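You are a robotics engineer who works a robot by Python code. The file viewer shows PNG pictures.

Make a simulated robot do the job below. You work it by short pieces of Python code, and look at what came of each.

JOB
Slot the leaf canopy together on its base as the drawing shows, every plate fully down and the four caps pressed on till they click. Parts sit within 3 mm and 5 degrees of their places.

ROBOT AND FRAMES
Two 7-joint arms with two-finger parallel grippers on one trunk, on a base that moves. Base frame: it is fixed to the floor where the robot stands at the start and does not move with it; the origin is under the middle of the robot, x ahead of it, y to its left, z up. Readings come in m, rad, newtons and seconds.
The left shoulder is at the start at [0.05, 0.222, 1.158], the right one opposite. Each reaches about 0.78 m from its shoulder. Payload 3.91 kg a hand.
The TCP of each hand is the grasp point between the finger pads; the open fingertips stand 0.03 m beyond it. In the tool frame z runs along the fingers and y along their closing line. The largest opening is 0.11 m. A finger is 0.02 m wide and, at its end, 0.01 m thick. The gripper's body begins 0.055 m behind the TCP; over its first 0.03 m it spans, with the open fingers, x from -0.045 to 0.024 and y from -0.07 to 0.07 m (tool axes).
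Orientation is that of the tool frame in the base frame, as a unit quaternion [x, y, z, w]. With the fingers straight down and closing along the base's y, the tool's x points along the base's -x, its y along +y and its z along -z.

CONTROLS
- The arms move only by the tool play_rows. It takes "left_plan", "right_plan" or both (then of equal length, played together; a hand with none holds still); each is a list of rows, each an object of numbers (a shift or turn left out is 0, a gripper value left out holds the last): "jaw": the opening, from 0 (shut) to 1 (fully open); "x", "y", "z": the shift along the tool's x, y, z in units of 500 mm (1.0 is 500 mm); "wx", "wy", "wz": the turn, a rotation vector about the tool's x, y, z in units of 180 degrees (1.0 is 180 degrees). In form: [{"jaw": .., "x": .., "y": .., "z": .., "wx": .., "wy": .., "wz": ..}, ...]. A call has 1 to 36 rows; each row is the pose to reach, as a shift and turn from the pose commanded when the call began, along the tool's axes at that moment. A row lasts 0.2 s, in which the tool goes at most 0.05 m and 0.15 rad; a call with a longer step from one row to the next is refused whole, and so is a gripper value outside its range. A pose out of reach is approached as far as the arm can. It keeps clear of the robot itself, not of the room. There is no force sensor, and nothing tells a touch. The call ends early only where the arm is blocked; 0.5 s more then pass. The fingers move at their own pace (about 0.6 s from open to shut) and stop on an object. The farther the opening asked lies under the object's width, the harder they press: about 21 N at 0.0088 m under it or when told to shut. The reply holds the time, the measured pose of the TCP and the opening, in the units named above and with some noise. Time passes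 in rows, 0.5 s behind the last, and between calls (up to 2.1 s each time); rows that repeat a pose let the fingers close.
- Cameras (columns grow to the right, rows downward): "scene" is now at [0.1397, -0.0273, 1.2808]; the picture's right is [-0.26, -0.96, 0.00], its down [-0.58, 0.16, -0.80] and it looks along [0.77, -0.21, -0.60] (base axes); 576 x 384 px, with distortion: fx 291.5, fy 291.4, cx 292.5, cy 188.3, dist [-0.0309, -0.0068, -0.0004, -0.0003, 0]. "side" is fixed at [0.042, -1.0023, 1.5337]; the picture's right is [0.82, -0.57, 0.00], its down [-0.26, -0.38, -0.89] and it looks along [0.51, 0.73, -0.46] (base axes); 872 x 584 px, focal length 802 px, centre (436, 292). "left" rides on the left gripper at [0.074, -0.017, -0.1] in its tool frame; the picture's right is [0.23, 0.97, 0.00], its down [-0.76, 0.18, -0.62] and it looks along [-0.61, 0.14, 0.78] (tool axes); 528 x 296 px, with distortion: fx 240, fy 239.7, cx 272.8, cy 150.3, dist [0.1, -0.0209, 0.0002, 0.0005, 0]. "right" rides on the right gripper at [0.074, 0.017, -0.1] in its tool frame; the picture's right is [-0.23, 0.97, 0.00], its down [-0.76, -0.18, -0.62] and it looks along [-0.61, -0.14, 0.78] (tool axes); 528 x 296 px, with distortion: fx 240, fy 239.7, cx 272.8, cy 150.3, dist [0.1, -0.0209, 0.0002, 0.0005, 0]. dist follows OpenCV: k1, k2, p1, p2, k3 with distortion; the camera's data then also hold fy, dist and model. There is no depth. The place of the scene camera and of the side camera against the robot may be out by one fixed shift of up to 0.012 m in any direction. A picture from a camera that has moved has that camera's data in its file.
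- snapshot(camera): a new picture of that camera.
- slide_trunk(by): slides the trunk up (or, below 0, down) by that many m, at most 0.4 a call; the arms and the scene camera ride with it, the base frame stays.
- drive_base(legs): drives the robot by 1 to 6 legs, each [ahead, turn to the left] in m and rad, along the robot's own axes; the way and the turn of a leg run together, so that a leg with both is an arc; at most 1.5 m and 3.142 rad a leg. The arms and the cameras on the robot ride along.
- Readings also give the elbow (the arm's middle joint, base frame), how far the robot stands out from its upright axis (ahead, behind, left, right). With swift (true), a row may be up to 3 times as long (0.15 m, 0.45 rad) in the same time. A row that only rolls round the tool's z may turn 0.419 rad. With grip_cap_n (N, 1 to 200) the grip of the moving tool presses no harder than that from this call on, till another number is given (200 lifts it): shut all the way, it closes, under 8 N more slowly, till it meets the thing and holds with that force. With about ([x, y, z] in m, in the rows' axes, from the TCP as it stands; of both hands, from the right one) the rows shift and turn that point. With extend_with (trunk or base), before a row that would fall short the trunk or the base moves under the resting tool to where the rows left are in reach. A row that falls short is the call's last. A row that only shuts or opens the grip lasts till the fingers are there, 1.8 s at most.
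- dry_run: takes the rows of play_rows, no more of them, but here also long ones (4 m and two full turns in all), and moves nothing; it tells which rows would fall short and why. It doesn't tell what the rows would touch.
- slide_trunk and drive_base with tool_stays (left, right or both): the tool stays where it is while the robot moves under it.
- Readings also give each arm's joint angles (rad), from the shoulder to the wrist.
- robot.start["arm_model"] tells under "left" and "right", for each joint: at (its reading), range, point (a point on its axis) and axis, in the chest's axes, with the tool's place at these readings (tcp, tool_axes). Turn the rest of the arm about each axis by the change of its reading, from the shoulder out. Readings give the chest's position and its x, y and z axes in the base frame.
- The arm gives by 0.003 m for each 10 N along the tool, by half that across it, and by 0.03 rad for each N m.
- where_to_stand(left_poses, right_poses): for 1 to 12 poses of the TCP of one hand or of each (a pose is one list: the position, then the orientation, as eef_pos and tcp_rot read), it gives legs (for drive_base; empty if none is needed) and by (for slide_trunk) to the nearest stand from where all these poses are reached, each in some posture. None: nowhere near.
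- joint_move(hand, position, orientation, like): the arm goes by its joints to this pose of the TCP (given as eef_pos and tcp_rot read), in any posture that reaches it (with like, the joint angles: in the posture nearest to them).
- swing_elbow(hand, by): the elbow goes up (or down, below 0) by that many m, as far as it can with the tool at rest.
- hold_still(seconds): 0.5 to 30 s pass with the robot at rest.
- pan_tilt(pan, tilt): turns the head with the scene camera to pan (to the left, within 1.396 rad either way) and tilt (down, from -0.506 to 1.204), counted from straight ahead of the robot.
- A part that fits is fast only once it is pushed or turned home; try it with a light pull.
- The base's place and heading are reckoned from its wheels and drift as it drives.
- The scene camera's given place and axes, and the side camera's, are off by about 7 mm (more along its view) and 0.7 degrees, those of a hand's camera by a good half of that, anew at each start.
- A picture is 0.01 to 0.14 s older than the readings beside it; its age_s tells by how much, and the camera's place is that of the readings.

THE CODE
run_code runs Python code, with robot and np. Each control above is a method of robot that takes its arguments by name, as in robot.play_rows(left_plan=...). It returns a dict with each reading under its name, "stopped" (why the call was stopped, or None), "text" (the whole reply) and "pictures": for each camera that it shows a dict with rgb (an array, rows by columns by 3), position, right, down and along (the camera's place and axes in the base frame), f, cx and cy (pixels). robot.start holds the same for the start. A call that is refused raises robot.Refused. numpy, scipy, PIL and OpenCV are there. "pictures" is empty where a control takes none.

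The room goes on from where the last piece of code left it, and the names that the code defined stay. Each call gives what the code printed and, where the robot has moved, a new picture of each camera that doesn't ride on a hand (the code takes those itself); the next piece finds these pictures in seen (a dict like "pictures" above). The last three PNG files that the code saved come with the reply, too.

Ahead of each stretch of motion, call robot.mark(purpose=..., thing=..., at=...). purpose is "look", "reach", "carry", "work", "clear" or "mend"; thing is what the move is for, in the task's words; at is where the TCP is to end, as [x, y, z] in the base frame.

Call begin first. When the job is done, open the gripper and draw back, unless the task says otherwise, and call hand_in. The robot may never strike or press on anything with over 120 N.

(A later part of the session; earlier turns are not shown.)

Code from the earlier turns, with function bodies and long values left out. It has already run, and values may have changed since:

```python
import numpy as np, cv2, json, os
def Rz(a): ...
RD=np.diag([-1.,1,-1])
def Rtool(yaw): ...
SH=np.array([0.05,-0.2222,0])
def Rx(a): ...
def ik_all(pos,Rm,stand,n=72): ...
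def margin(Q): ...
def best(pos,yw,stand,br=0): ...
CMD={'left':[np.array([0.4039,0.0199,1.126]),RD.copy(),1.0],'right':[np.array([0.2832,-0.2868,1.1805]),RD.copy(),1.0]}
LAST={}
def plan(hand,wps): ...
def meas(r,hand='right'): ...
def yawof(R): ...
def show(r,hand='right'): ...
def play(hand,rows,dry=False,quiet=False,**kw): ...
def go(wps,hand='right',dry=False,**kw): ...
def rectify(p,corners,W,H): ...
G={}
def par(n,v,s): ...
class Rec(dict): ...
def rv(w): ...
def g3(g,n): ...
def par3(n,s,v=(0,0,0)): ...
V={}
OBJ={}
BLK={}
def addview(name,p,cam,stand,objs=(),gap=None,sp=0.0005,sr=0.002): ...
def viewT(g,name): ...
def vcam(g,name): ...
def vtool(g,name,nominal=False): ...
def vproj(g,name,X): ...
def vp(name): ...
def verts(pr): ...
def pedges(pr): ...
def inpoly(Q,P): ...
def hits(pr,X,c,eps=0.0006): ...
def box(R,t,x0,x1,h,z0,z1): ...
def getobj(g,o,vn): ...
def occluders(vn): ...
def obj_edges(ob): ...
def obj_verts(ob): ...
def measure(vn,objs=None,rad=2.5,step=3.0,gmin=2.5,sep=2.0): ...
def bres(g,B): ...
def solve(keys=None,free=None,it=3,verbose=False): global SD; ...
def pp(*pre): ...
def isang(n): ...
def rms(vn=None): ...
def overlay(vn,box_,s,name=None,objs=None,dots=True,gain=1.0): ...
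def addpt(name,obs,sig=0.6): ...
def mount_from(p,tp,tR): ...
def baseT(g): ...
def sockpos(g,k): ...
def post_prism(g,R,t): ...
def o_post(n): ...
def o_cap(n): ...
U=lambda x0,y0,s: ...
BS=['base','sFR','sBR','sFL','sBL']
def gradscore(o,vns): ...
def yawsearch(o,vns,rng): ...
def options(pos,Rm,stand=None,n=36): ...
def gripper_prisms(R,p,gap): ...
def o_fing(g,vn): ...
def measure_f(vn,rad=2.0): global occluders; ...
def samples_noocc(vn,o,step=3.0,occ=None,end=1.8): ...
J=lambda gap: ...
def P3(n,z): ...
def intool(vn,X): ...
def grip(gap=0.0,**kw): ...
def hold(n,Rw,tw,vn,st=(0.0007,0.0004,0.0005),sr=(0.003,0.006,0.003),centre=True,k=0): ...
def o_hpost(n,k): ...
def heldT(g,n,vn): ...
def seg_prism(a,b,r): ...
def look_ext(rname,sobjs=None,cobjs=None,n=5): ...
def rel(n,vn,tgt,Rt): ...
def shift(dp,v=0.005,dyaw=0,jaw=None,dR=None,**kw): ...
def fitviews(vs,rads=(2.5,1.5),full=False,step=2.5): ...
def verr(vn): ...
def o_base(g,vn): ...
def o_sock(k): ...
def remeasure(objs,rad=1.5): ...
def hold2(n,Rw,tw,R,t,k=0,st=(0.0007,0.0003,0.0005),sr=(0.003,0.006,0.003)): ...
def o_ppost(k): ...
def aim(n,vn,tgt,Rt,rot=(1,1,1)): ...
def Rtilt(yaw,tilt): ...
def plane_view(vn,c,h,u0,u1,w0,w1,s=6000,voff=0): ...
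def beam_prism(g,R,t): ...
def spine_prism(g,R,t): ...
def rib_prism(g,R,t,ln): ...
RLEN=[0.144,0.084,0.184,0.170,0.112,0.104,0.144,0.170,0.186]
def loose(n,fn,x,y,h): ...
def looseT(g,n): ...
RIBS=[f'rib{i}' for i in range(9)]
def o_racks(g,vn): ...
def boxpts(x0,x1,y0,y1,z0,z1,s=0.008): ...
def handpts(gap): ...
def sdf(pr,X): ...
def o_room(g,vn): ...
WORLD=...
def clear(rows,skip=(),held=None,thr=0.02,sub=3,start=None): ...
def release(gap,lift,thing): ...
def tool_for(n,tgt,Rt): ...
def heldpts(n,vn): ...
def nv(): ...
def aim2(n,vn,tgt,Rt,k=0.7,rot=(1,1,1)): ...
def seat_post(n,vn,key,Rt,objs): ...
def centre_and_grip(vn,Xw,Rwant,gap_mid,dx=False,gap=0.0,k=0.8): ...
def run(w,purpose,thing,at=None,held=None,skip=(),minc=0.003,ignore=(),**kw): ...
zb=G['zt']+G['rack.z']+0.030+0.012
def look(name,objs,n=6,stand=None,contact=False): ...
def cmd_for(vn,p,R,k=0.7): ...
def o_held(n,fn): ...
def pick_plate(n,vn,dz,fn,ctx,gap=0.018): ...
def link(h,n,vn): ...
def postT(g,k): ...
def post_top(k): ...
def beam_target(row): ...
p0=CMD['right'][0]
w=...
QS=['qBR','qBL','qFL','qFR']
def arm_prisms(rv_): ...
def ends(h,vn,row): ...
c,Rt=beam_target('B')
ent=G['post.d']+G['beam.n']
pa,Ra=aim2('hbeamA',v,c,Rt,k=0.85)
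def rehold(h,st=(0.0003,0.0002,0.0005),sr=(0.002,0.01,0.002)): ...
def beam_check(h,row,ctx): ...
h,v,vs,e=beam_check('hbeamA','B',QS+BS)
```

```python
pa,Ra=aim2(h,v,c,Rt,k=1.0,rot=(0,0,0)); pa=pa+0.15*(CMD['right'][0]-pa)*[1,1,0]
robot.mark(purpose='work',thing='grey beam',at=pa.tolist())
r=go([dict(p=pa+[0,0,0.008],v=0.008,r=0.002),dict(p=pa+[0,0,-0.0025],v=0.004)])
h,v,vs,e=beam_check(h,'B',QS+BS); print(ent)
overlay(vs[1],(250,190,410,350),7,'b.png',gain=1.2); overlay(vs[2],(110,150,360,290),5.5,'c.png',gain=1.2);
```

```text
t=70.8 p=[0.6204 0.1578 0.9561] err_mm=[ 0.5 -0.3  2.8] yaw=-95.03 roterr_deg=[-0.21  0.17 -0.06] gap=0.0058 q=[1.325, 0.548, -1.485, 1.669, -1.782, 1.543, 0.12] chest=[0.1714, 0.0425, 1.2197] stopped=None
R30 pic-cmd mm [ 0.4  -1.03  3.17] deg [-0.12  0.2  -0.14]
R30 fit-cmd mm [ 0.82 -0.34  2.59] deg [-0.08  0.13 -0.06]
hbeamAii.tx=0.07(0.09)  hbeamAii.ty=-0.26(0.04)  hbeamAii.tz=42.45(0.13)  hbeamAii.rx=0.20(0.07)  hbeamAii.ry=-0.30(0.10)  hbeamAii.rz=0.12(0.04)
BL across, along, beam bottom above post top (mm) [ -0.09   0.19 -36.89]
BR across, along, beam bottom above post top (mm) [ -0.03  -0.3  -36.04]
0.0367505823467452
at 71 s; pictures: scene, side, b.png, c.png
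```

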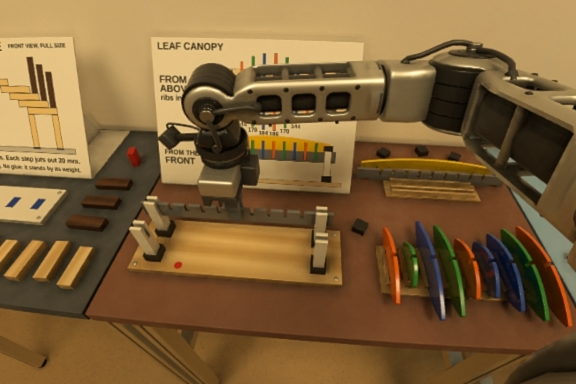

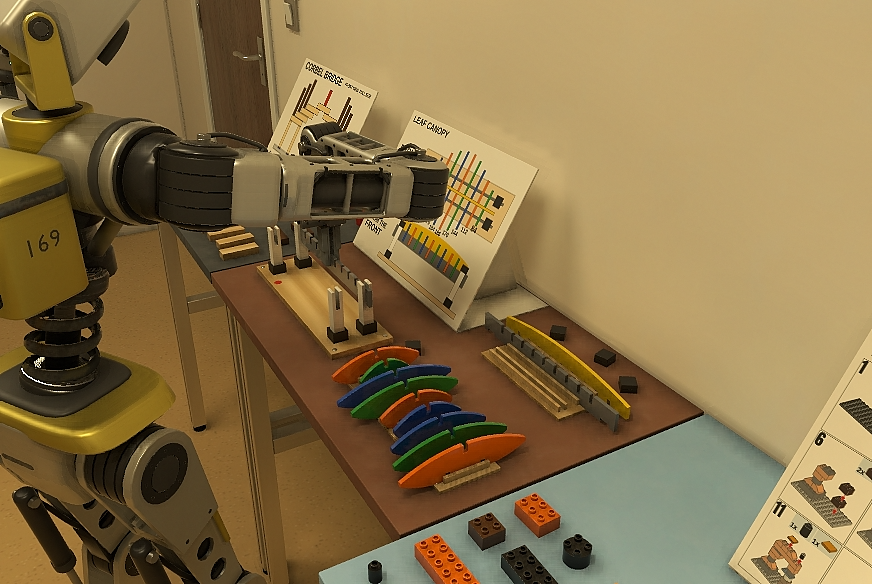

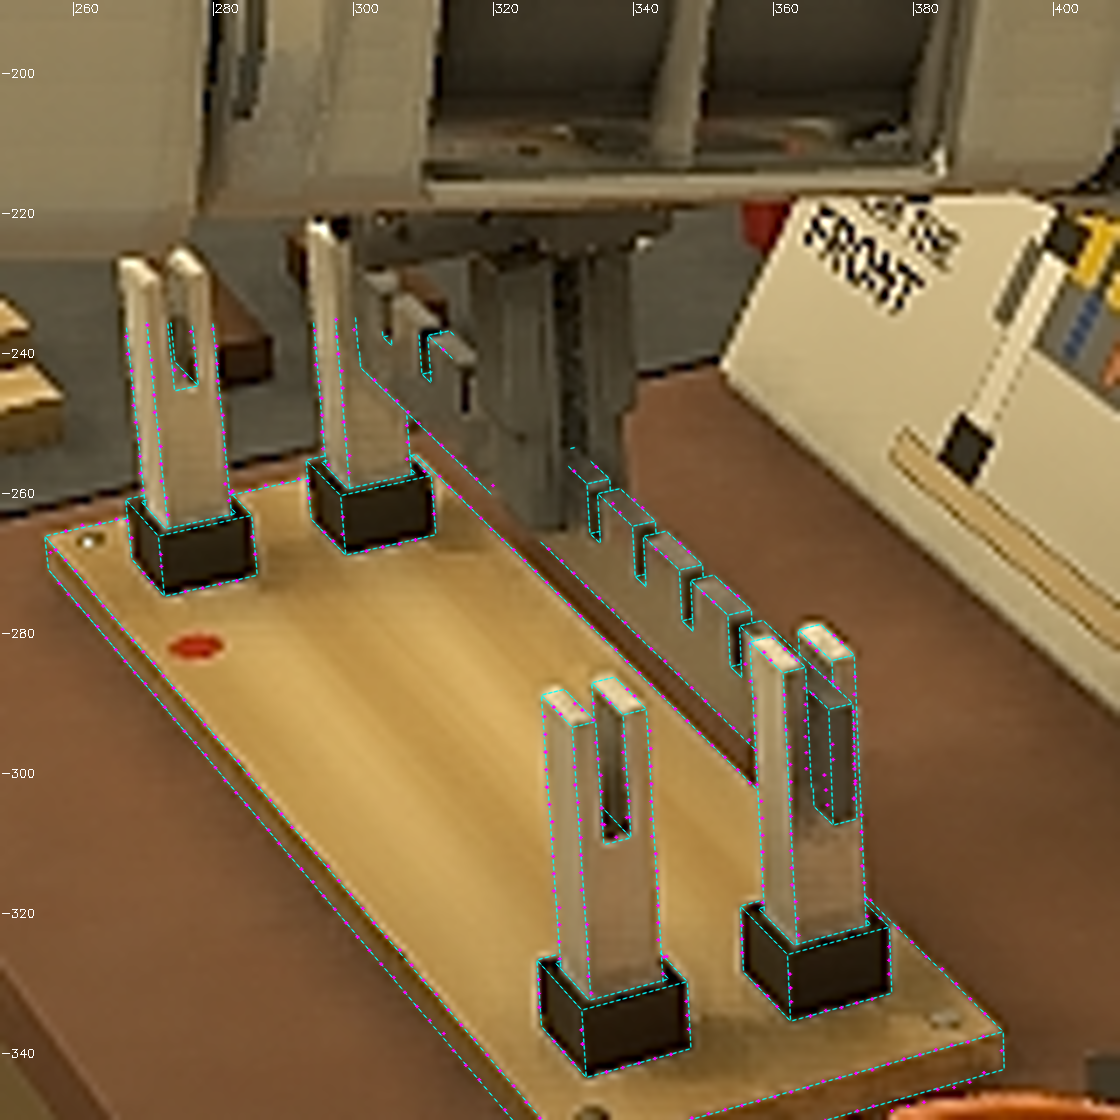

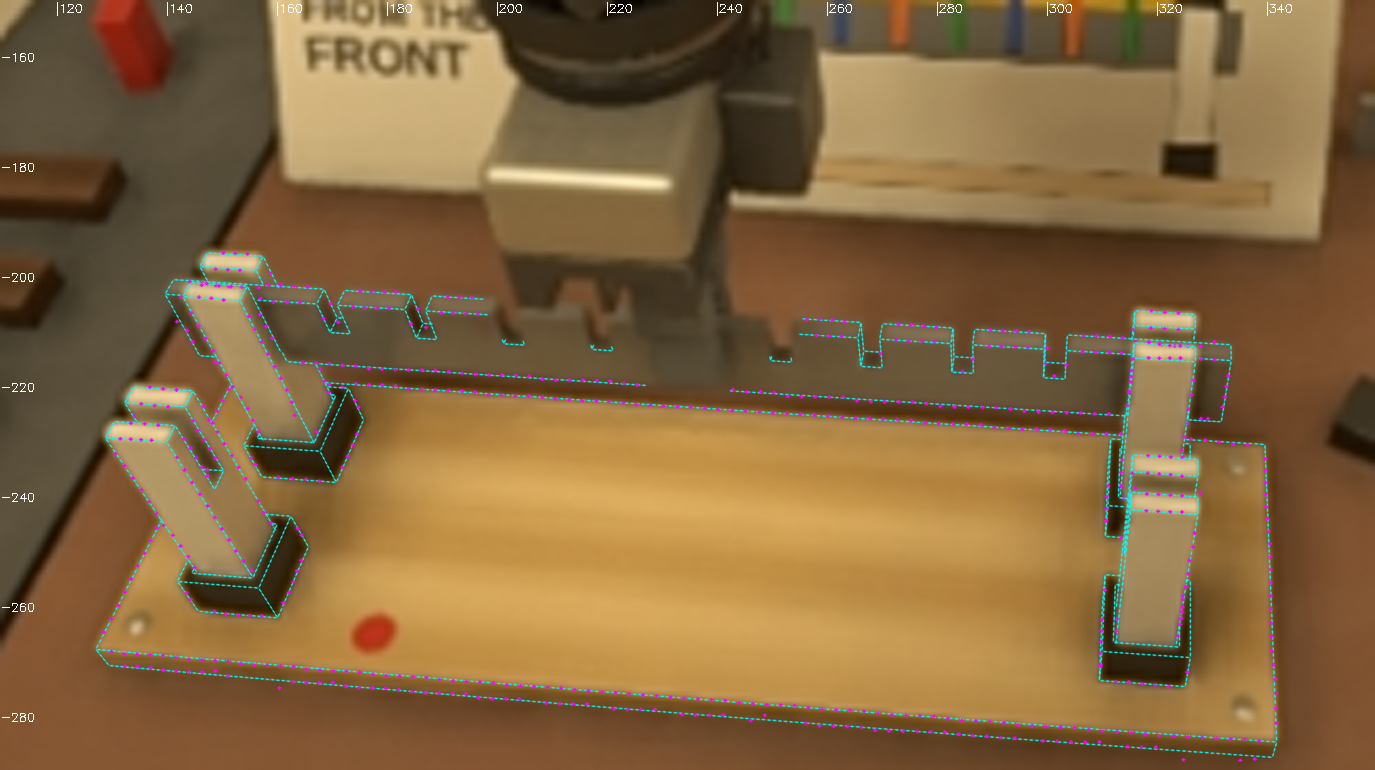

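```python
def placedT(g,n):
    R,t=baseT(g); return R@Rz(g[n+'.h'])@rv([g[n+'.rx'],g[n+'.ry'],0]),t+R@g3(g,n+'.t')
def placed(n,fn,xyz,h,st=(0.0005,0.0005,0.001),sh=0.003,srx=0.02,sry=0.003):
    par3(n+'.t',st,xyz); par(n+'.h',h,sh); par(n+'.rx',0,srx); par(n+'.ry',0,sry)
    OBJ[n]=lambda g,vn:dict(prisms=[fn(g,*placedT(g,n))]); WORLD.append(n)
placed('pB',beam_prism,(0.026,0,0.0527),-np.pi/2)
def drop_views(vs):
    for k in [k for k in BLK if k[0] in vs]: BLK.pop(k)
drop_views(['R29','S29','C29','R30','S30','C30','R12','R13','R19','R20','R24','R25','R16','R22'])
r=release(0.022,0.0025,'grey beam'); p0=CMD['right'][0]
Rg=Rtool(G['beamB.h'])
w=[dict(p=[p0[0],p0[1],1.005],v=0.03,r=0.02),dict(p=[0.68,-0.1,1.005],r=0.06),dict(p=P3('beamB',0.975)+[-0.005,0.01,0],R=Rg,r=0.03),dict(p=P3('beamB',zb+0.035),v=0.03)]
r=run(w,'reach','grey beam',P3('beamB',zb))
v=nv(); look(v,['beamB','spine','racks','cap2','cap3']); vs=[v]+look_ext(v,['pB']+QS+BS,['pB']+QS+BS)
fitviews(vs,full=True); pp('beamB','pB','q'); verr(v); rms(v)
print('beam in tool',intool(v,looseT(G,'beamB')[1])*1000)
v=pick_plate('beamB',v,0.042,beam_prism,['spine','cap2','cap3','racks']); link('hbeamB','beamB',v); fitviews([v],(1.5,),full=True); pp('hbeamB')
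overlay(v,(100,0,450,220),4,'a.png',gain=1.3);
```

```text
t=71.4 p=[0.6182 0.1579 0.9555] err_mm=[-1.7 -0.2 -0.3] yaw=-95.03 roterr_deg=[-0.21  0.17 -0.06] gap=0.0216 q=[1.325, 0.548, -1.487, 1.672, -1.782, 1.543, 0.126] chest=[0.1717, 0.0426, 1.2195] stopped=None
clearance mm (row of 14): hand-pB 7.3(0), hand-spine 15.4(13), hand-beamB 18.8(13)
t=74.6 p=[ 0.769  -0.2466  0.9317] err_mm=[ 0.  -0.  -0.2] yaw=-95.03 roterr_deg=[-0.07  0.25  0.15] gap=0.0216 q=[1.133, 1.405, -1.382, 1.388, -1.593, 1.321, -1.014] chest=[0.1718, 0.0427, 1.2196] stopped=None
R31 pic-cmd mm [-0.23 -0.87  0.22] deg [0.09 0.28 0.08]
beamB.x=768.75(0.18)  beamB.y=-246.56(0.19)  beamB.h=-95.22(0.03)  beamB.rx=0.37(0.07)
pB.tx=26.19(0.26)  pB.ty=0.18(0.25)  pB.tz=52.47(0.35)  pB.h=-89.90(0.07)  pB.rx=0.02(0.31)  pB.ry=0.03(0.10)
qBR.tx=0.45(0.11)  qBR.ty=0.42(0.14)  qBR.tz=0.42(0.13)  qBR.rx=0.03(0.13)  qBR.ry=-0.36(0.10)  qBR.rz=0.09(0.22)  qBL.tx=0.03(0.15)  qBL.ty=0.08(0.16)  qBL.tz=0.43(0.24)  qBL.rx=0.04(0.19)  qBL.ry=-0.07(0.16)  qBL.rz=0.03(0.29)  qFL.tx=-0.14(0.15)  qFL.ty=-0.20(0.21)  qFL.tz=0.27(0.31)  qFL.rx=0.03(0.22)  qFL.ry=-0.16(0.18)  qFL.rz=0.51(0.29)  qFR.tx=0.04(0.13)  qFR.ty=0.07(0.17)  qFR.tz=0.11(0.19)  qFR.rx=0.17(0.18)  qFR.ry=-0.25(0.13)  qFR.rz=-0.35(0.30)
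R31 fit-cmd mm [ 0.82 -0.76 -0.52] deg [0.02 0.23 0.15]
R31/beamB:219:0.22  R31/spine:120:0.12  R31/cap2:96:0.14  R31/cap3:64:0.11
beam in tool [ 0.6645 -0.7918 76.6494]
clearance mm (row of 4): hand-racks 6.2(3), hand-beamB 7.2(3), hand-spine 7.7(3)
t=75.8 p=[ 0.7683 -0.2466  0.8956] err_mm=[ 0.4 -0.6 -1.5] yaw=-95.35 roterr_deg=[ 0.17 -0.01 -0.03] gap=0.0216 q=[1.068, 1.37, -1.41, 1.351, -1.595, 1.223, -1.011] chest=[0.1717, 0.0427, 1.2196] stopped=None
t=76.6 p=[ 0.7684 -0.2467  0.8955] err_mm=[ 0.5 -0.7 -1.6] yaw=-95.35 roterr_deg=[ 0.17 -0.01 -0.03] gap=0.0055 q=[1.068, 1.37, -1.41, 1.351, -1.595, 1.223, -1.009] chest=[0.1717, 0.0427, 1.2196] stopped=None
hbeamB in hand [ 0.    0.27 42.  ] [-0.37  0.    0.  ]
R32 pic-cmd mm [ 0.83 -0.05 -1.52] deg [ 0.19  0.09 -0.1 ]
hbeamB.tx=-0.67(0.23)  hbeamB.ty=-0.71(0.07)  hbeamB.tz=42.33(0.36)  hbeamB.rx=0.86(0.10)  hbeamB.ry=-0.12(0.30)  hbeamB.rz=-0.09(0.08)
R32/hbeamB:147:0.13  R32/spine:181:0.10  R32/cap2:120:0.17  R32/cap3:19:0.16
R32 fit-cmd mm [ 1.06  0.05 -0.63] deg [-0.04  0.   -0.11]
hbeamB.tx=-0.62(0.14)  hbeamB.ty=-0.65(0.07)  hbeamB.tz=42.02(0.31)  hbeamB.rx=0.86(0.10)  hbeamB.ry=-0.02(0.07)  hbeamB.rz=-0.08(0.08)
at 77 s; pictures: scene, side, a.png
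```

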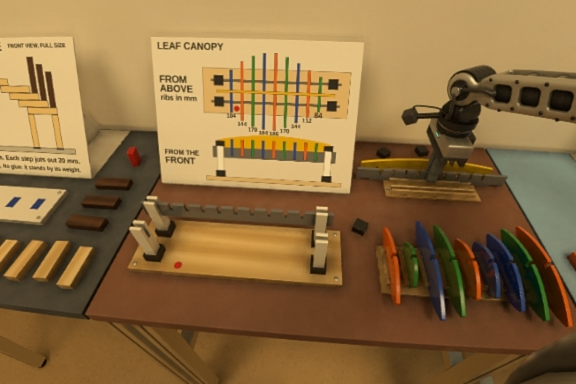

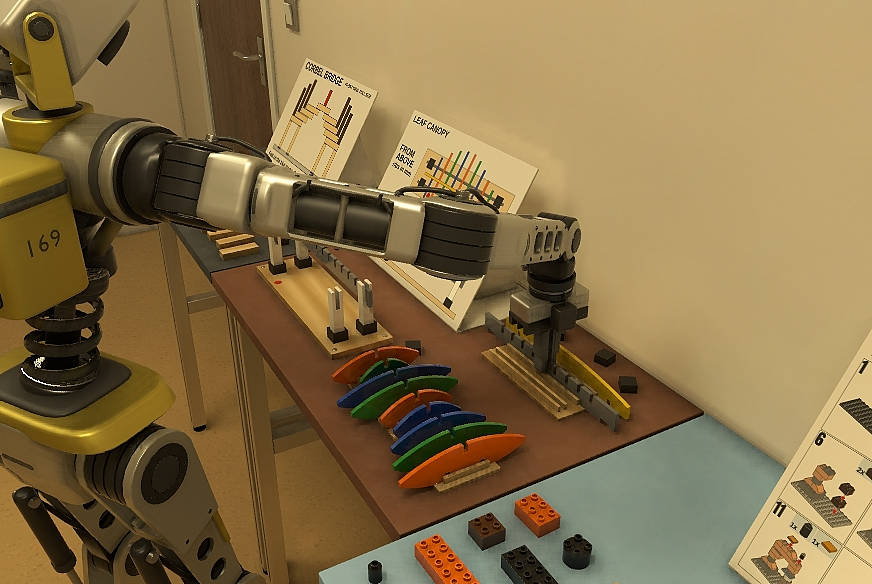

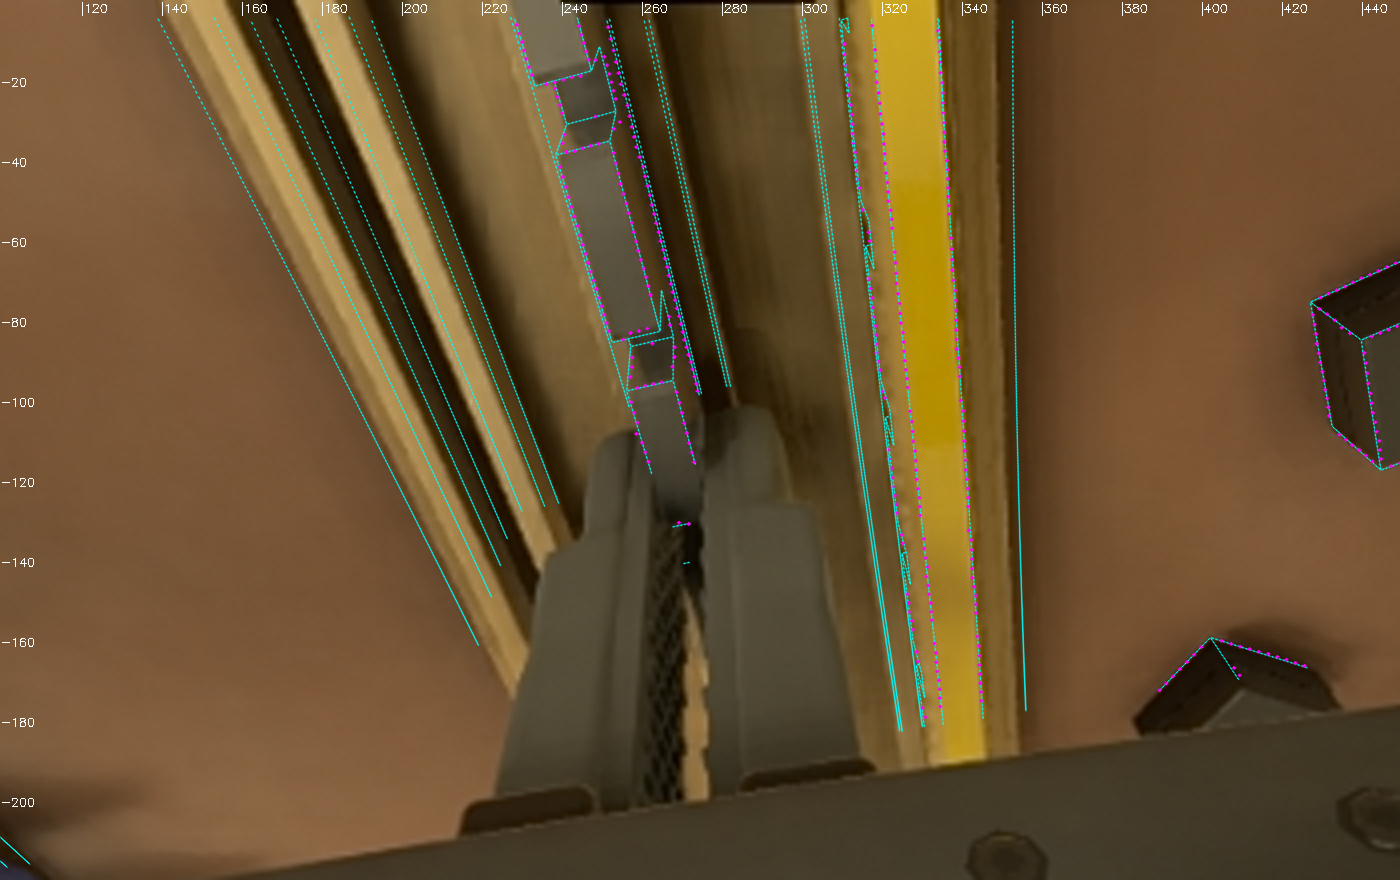

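```python
h=rehold('hbeamB',st=(0.0002,0.0004,0.0004),sr=(0.004,0.003,0.002)); o_held(h,beam_prism); par(h+'.ty',-0.0002,0.0004); par(h+'.rx',0.003,0.004)
c,Rt=beam_target('F'); pa,Ra=tool_for(h,c,Rt); p0=CMD['right'][0]
w=[dict(p=p0+[0,0,0.03],v=0.015,r=0.01),dict(p=[0.70,-0.245,1.02],R=Ra,v=0.035,r=0.05),dict(p=[0.565,-0.08,1.025],r=0.06),dict(p=[pa[0],pa[1],1.02],r=0.02),dict(p=pa+[0,0,ent+0.010],v=0.015)]
r=run(w,'carry','grey beam',pa,held=(heldpts(h,v),0.006),ignore=('racks','table'))
v=nv(); ctx=['pB']+QS+BS; look(v,[h]+ctx); vs=[v]+look_ext(v,[h]+ctx,[h]+ctx)
fitviews(vs,(2,)); fitviews(vs,(1.5,),full=True); [rms(x) for x in vs]; verr(v); pp(h+'.','pB')
ends(h,v,'F'); c,Rt=beam_target('F'); rel(h,v,c,Rt)
overlay(vs[1],(250,190,410,350),7,'b.png',gain=1.2); overlay(vs[2],(110,150,360,290),5.5,'c.png',gain=1.2);overlay(v,(100,0,450,220),4,'a.png',gain=1.3);
```

```text
clearance mm (row of 18): held-racks -0.3(0), held-table 7.9(0), hand-racks 8.0(0), held-qFL 10.1(17), held-qFR 10.2(17), hand-spine 15.8(0), held-board 16.2(0), hand-table 20.0(0)
t=80.6 p=[0.5676 0.1625 1.0023] err_mm=[-1.  -0.6  0.7] yaw=-95.35 roterr_deg=[ 0.15  0.   -0.08] gap=0.0055 q=[1.388, 0.522, -1.443, 1.848, -1.717, 1.648, 0.323] chest=[0.1705, 0.0412, 1.2199] stopped=None
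R33 pic-cmd mm [-0.39 -0.53  1.32] deg [ 0.11  0.09 -0.27]
R33/hbeamBi:158:0.09  R33/pB:238:0.12  R33/qBR:3:0.90  R33/base:186:0.07  R33/sBR:10:0.15
S33/hbeamBi:65:0.09  S33/pB:52:0.08  S33/qBR:58:0.22  S33/qBL:6:0.11  S33/qFL:44:0.16  S33/qFR:69:0.15  S33/base:171:0.09  S33/sFR:17:0.05  S33/sBR:17:0.08  S33/sFL:15:0.07  S33/sBL:10:0.07
C33/hbeamBi:195:0.12  C33/pB:67:0.16  C33/qBR:23:0.13  C33/qBL:20:0.19  C33/qFL:53:0.08  C33/qFR:27:0.09  C33/base:185:0.12  C33/sFR:15:0.08  C33/sBR:5:0.09  C33/sFL:14:0.08  C33/sBL:11:0.09
R33 fit-cmd mm [ 0.54 -0.32  0.34] deg [ 0.16  0.08 -0.09]
hbeamBi.tx=-0.65(0.11)  hbeamBi.ty=-0.22(0.05)  hbeamBi.tz=41.91(0.24)  hbeamBi.rx=0.12(0.08)  hbeamBi.ry=-0.18(0.08)  hbeamBi.rz=-0.10(0.05)
pB.tx=26.20(0.10)  pB.ty=0.19(0.14)  pB.tz=52.49(0.16)  pB.h=-89.96(0.04)  pB.rx=-0.13(0.15)  pB.ry=-0.04(0.07)
FL across, along, beam bottom above post top (mm) [ 0.83 -0.03 10.6 ]
FR across, along, beam bottom above post top (mm) [ 0.43 -0.34 10.77]
hbeamBi rel mm [ 0.18  0.63 47.1 ] deg [-0.04 -0.01 -0.08]
at 81 s; pictures: scene, side, b.png, c.png, a.png
```

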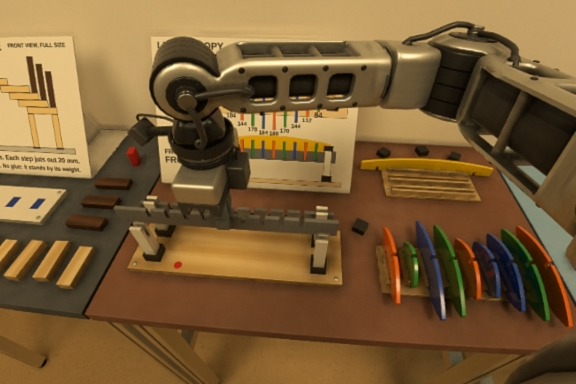

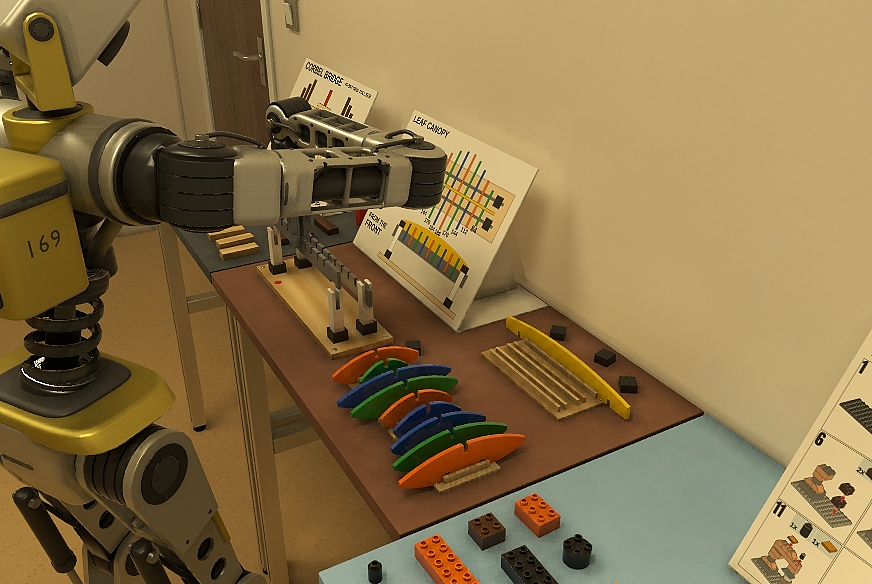

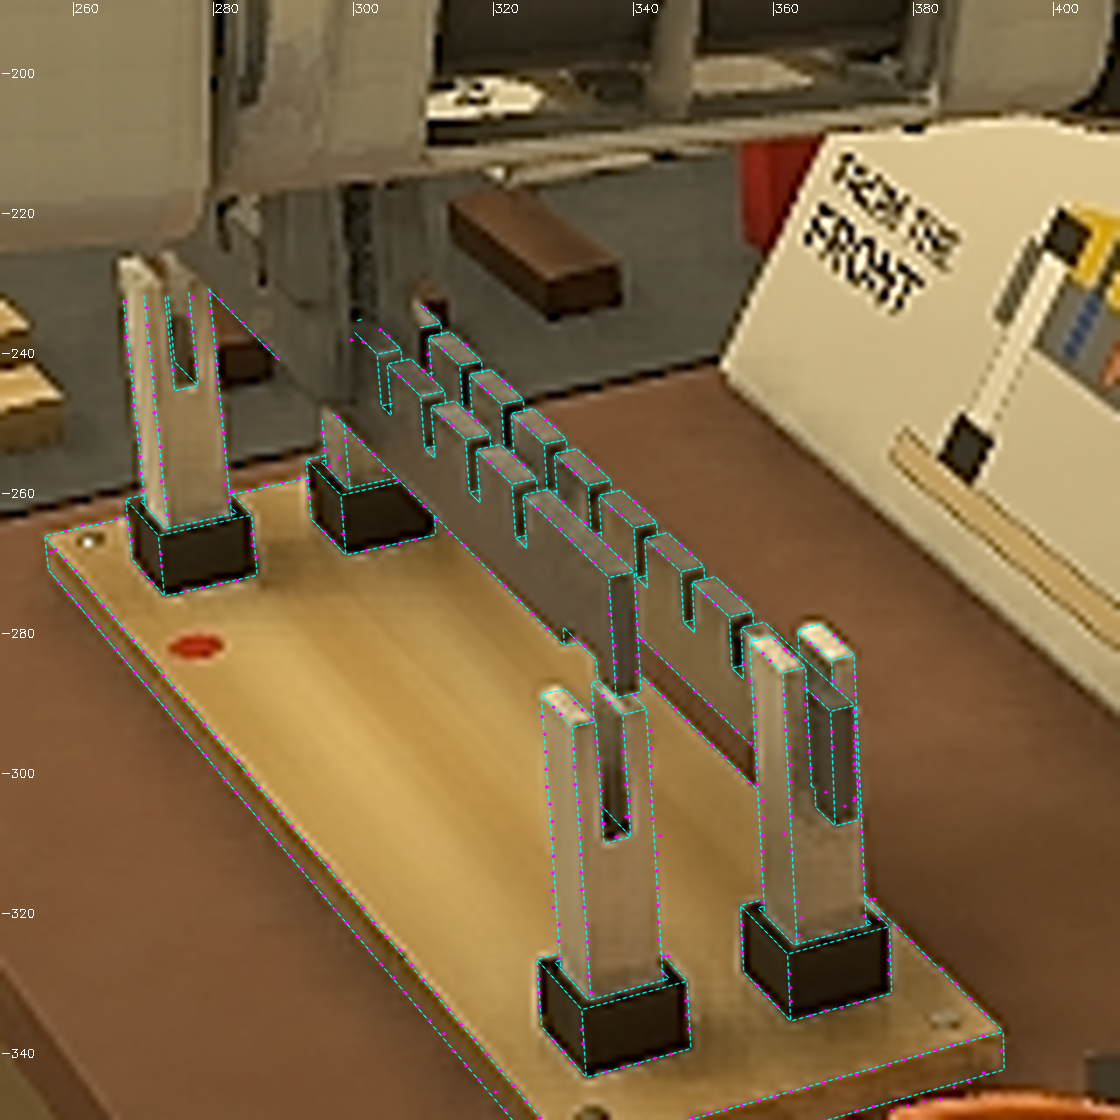

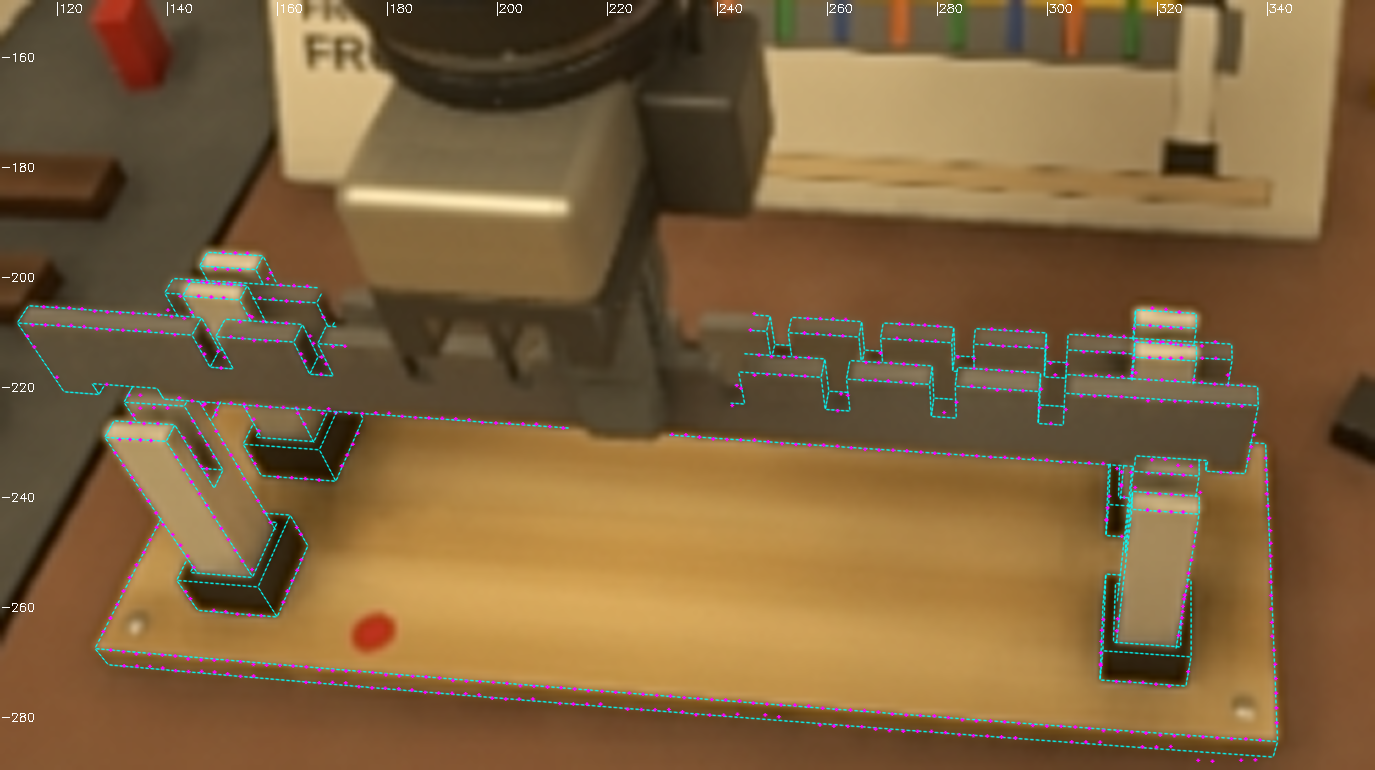

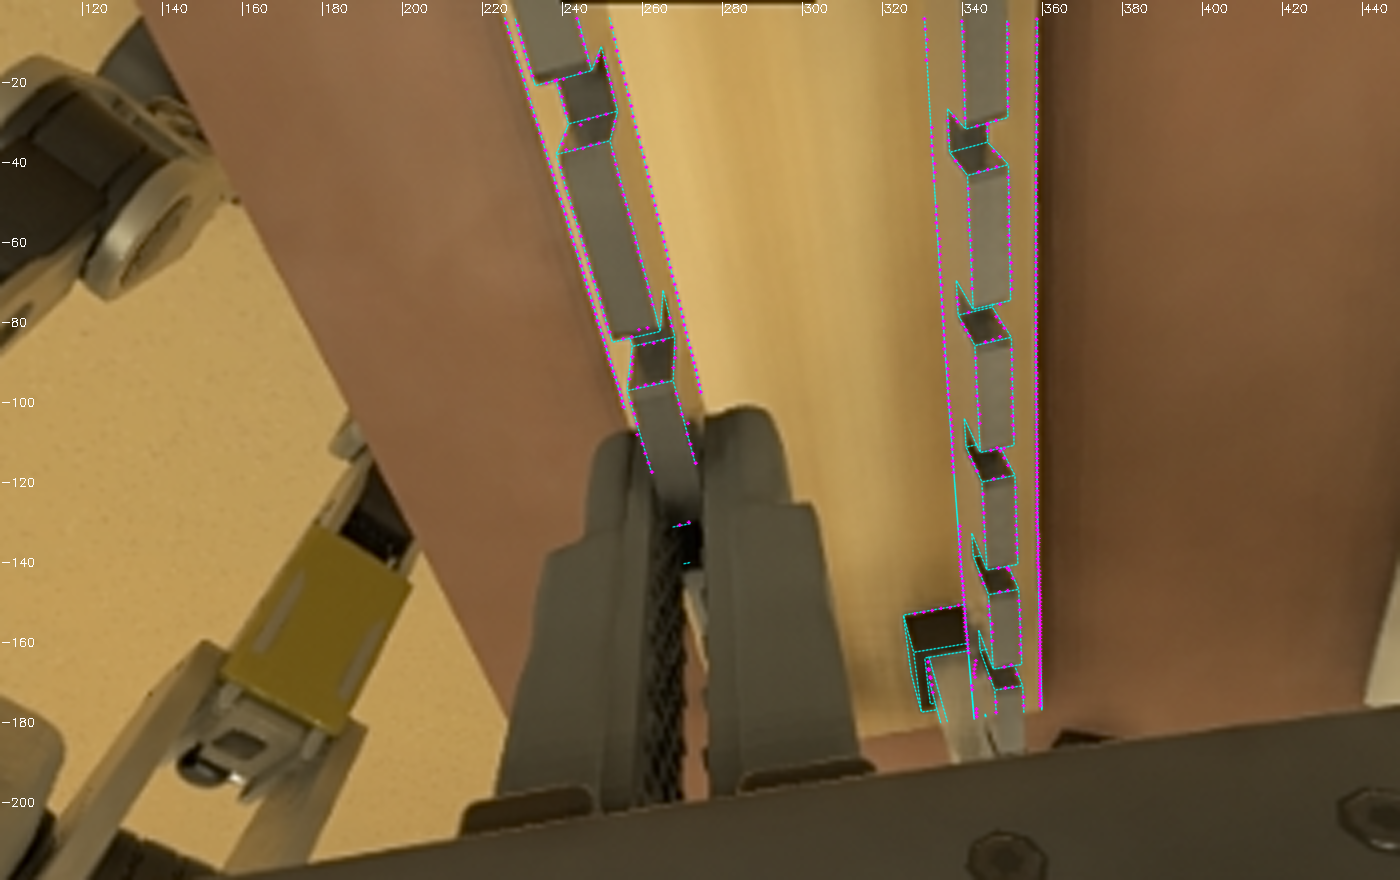

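```python
pa,Ra=aim2(h,v,c,Rt,k=0.8)
r=go([dict(p=pa+[0,0,ent+0.003],R=Ra,v=0.006,r=0.002),dict(p=pa+[0,0,ent-0.009],v=0.004)])
h,v,vs,e=beam_check(h,'F',ctx); drop_views(vs)
assert all(abs(x[2]+0.009)<0.0015 for x in e)
pa,Ra=aim2(h,v,c,Rt,k=1.0,rot=(0,0,0)); pa=pa+0.15*(CMD['right'][0]-pa)*[1,1,0]
robot.mark(purpose='work',thing='grey beam',at=pa.tolist())
r=go([dict(p=pa+[0,0,0.008],v=0.008,r=0.002),dict(p=pa+[0,0,-0.0025],v=0.004)])
h,v,vs,e=beam_check(h,'F',ctx)
overlay(vs[1],(250,190,410,350),7,'b.png',gain=1.2); overlay(vs[2],(110,150,360,290),5.5,'c.png',gain=1.2);overlay(v,(100,0,450,220),4,'a.png',gain=1.3); drop_views(vs)
```

```text
t=82.1 p=[0.5679 0.1634 0.9817] err_mm=[-0.2  0.1 -0.6] yaw=-95.35 roterr_deg=[ 0.07  0.13 -0.16] gap=0.0055 q=[1.354, 0.52, -1.468, 1.84, -1.756, 1.614, 0.318] chest=[0.1706, 0.0413, 1.2199] stopped=None
R34 pic-cmd mm [ 0.94 -1.36 -0.11] deg [-0.07  0.08 -0.18]
R34 fit-cmd mm [ 0.68 -0.3  -0.29] deg [ 0.1   0.16 -0.19]
hbeamBii.tx=-0.65(0.07)  hbeamBii.ty=-0.21(0.04)  hbeamBii.tz=42.03(0.12)  hbeamBii.rx=0.13(0.07)  hbeamBii.ry=-0.13(0.08)  hbeamBii.rz=-0.12(0.04)
FL across, along, beam bottom above post top (mm) [ 0.42  0.08 -9.44]
FR across, along, beam bottom above post top (mm) [ 0.   -0.23 -9.27]
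t=83.6 p=[0.568  0.1623 0.9554] err_mm=[ 0.1 -1.   2.6] yaw=-95.35 roterr_deg=[ 0.14  0.05 -0.16] gap=0.0055 q=[1.307, 0.518, -1.499, 1.819, -1.808, 1.567, 0.305] chest=[0.1703, 0.0411, 1.22] stopped=None
R35 pic-cmd mm [0.8  0.41 1.75] deg [ 0.12  0.18 -0.22]
R35 fit-cmd mm [ 0.83 -0.48  2.36] deg [ 0.14  0.2  -0.16]
hbeamBiii.tx=-0.65(0.08)  hbeamBiii.ty=-0.15(0.04)  hbeamBiii.tz=42.05(0.11)  hbeamBiii.rx=0.11(0.07)  hbeamBiii.ry=-0.12(0.09)  hbeamBiii.rz=-0.18(0.04)
FL across, along, beam bottom above post top (mm) [  0.18   0.01 -36.25]
FR across, along, beam bottom above post top (mm) [  0.26  -0.31 -36.3 ]
at 84 s; pictures: scene, side, b.png, c.png, a.png
```

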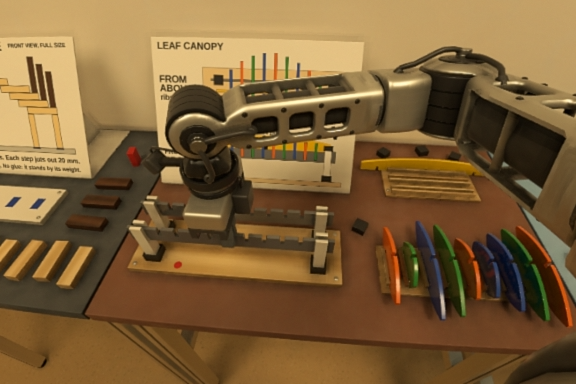

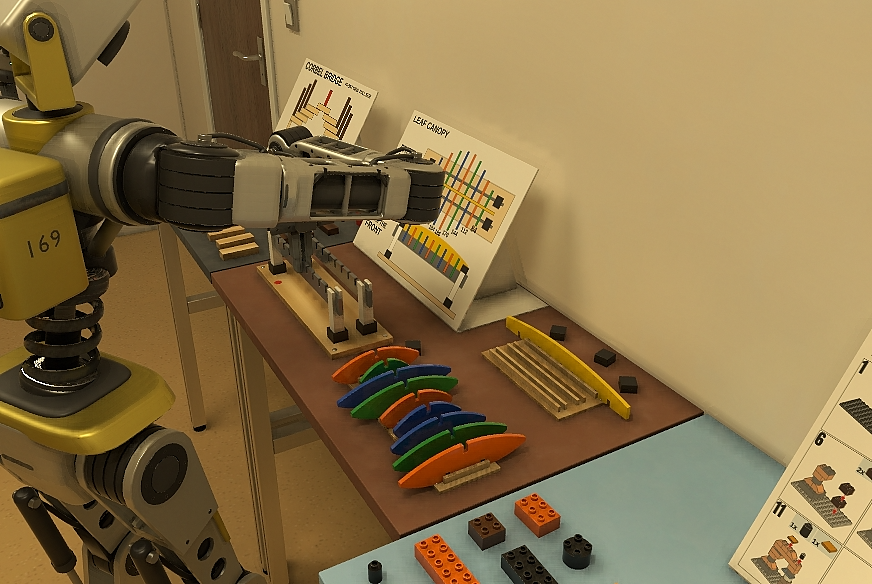

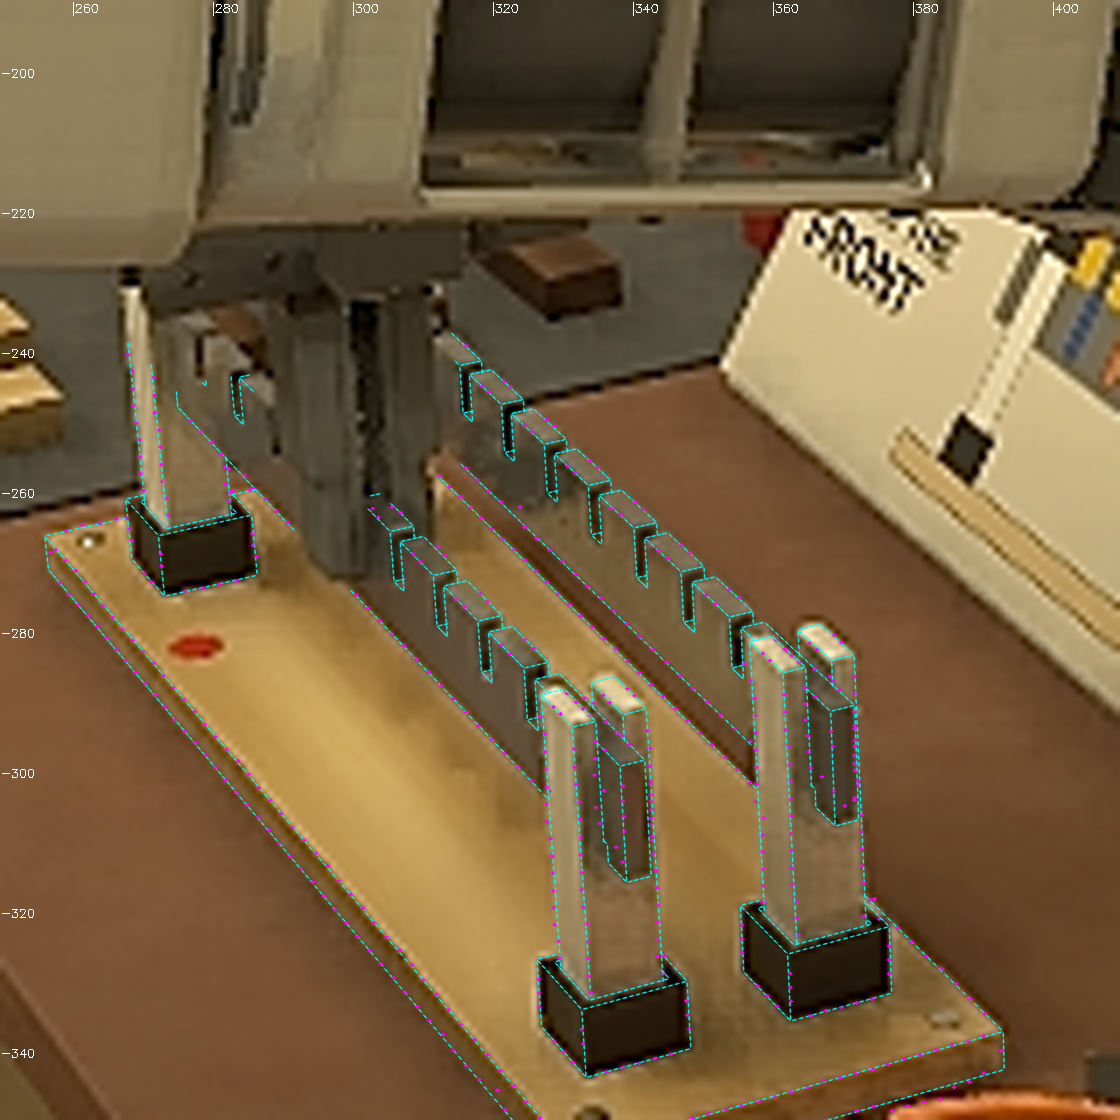

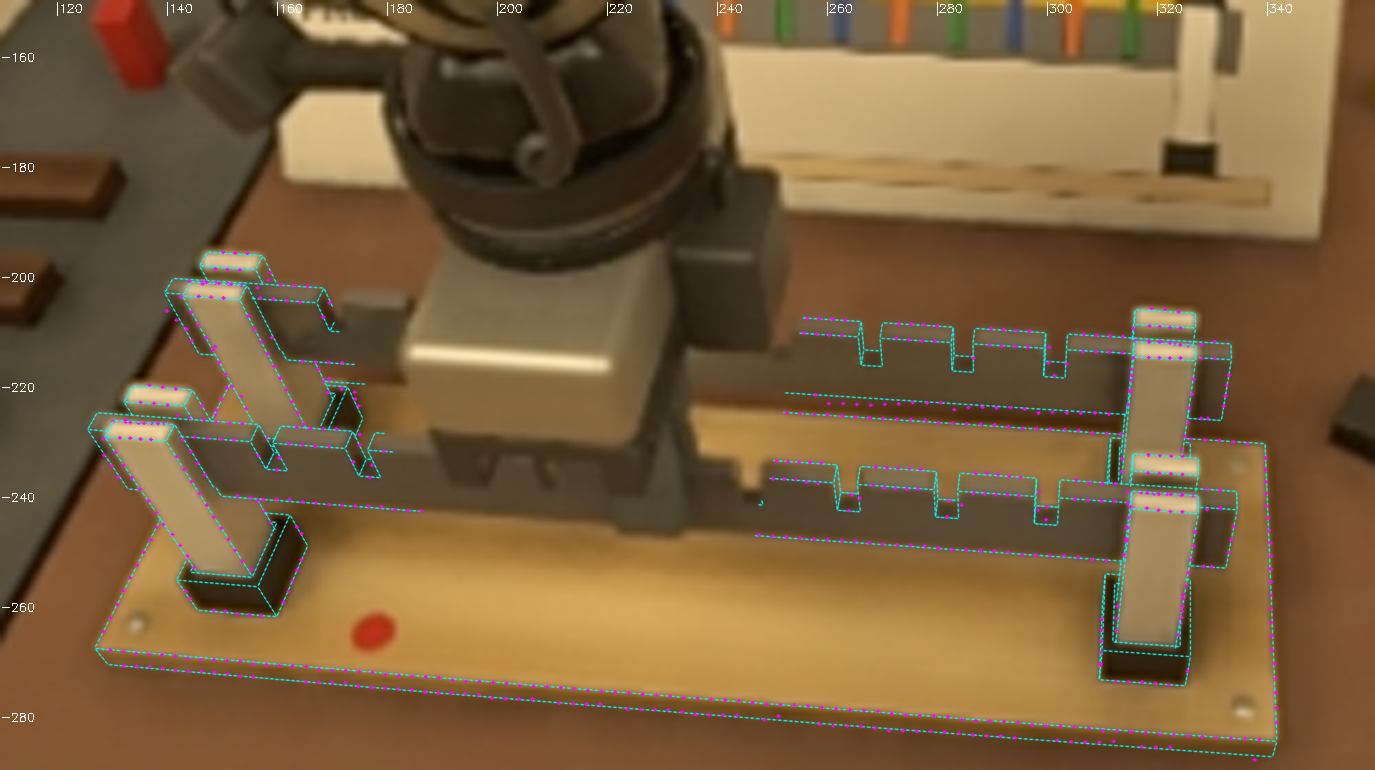

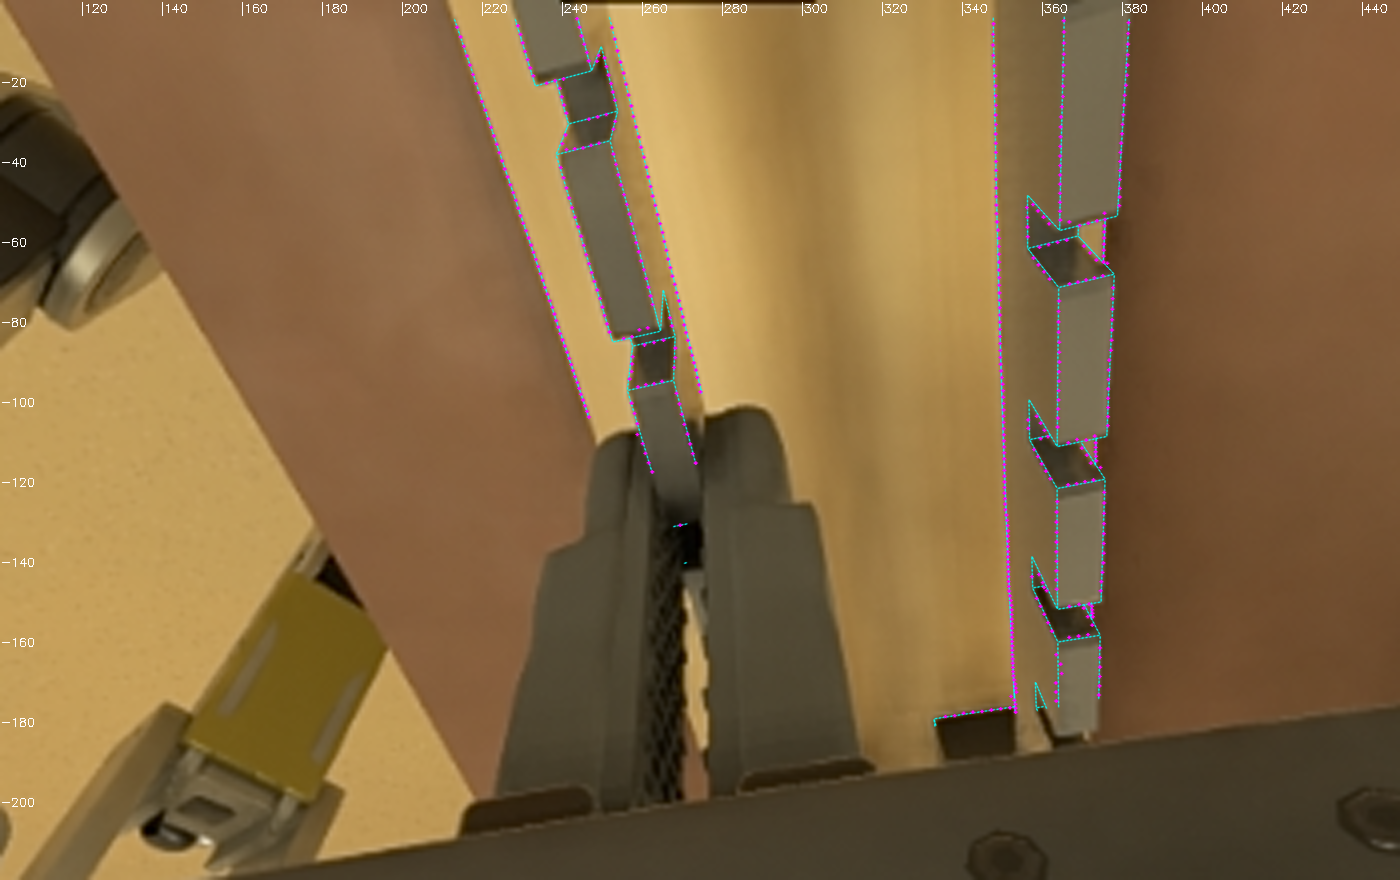

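```python
placed('pF',beam_prism,(-0.026,0,0.0527),-np.pi/2)
# individual lengths, from the first pictures
for i in range(9):
    par(f'len{i}',RLEN[i],0.004); OBJ[f'rib{i}']=lambda g,vn,i=i:dict(prisms=[rib_prism(g,*looseT(g,f'rib{i}'),g[f'len{i}'])])
for _ in range(2):
    remeasure(RIBS,rad=1.5); solve([k for k in BLK if k[1] in RIBS],free=lambda n:n.startswith(('rib','len')) and n!='rib.da',it=2)
pp('len','rib.')
ORDER=[(5,4),(0,3),(3,2),(2,1),(8,0),(7,-1),(6,-2),(4,-3),(1,-4)]
def rib_target(s):
    P_=[]
    for n in('pF','pB'):
        R,t=placedT(G,n); P_.append(t+R@[-s*G['pitch'],0,G['beam.H']])
    a,b=P_; return (a+b)/2-[0,0,G['beam.d']+G['rib.d']],Rz(np.arctan2(*(b-a)[[1,0]]))
DZ=0.048
def w_reach(i,p0):
    Rw,tw=looseT(G,f'rib{i}'); pg=tw+Rw@[0,0,DZ]; Rg=Rtool(G[f'rib{i}.h'])
    return [dict(p=[p0[0],p0[1],1.018],v=0.03,r=0.02),dict(p=[0.585,-0.01,1.01],R=Rg,jaw=J(0.02),r=0.05),dict(p=pg+[0,0,0.065],r=0.022),dict(p=pg,v=0.02)]
def w_carry(p0,pa,Ra,hov):
    return [dict(p=p0+[0,0,0.066],v=0.025,r=0.014),dict(p=[max(p0[0]+0.03,0.58),-0.03,1.028],R=Ra,r=0.03),dict(p=[pa[0],pa[1],1.028],r=0.015),dict(p=pa+[0,0,hov],v=0.015)]
sv=list(CMD['right']); Rt=Rz(G['base.h'])
for i,s in ORDER:
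    CMD['right']=list(sv); rows=plan('right',w_reach(i,sv[0])); CMD['right']=list(rows[-1]); c,Rt=rib_target(s)
    rows+=plan('right',w_carry(rows[-1][0],c+[0,0,DZ],Rt@RD,0.03)); CMD['right']=list(sv)
    print(i,s,len(rows),play('right',rows,dry=True))
```

```text
len0=144.43(0.96)  len1=84.00(4.00)  len2=184.09(0.90)  len3=170.12(0.79)  len4=112.53(0.81)  len5=104.29(0.85)  len6=143.98(0.31)  len7=170.15(0.51)  len8=186.77(0.45)
rib.H=45.96(0.05)  rib.e=21.74(0.13)  rib.b=15.94(0.20)  rib.n=12.07(0.14)  rib.d=11.69(0.21)  rib.f=35.07(2.15)  rib.p=2010.46(16.68)  rib.q=1942.25(132.34)  rib.da=-0.28
5 4 42 every row is in reach
0 3 35 every row is in reach
3 2 38 every row is in reach
2 1 36 every row is in reach
8 0 44 every row is in reach
7 -1 41 every row is in reach
6 -2 40 every row is in reach
4 -3 36 every row is in reach
1 -4 31 every row is in reach
at 84 s; pictures: scene, side
```

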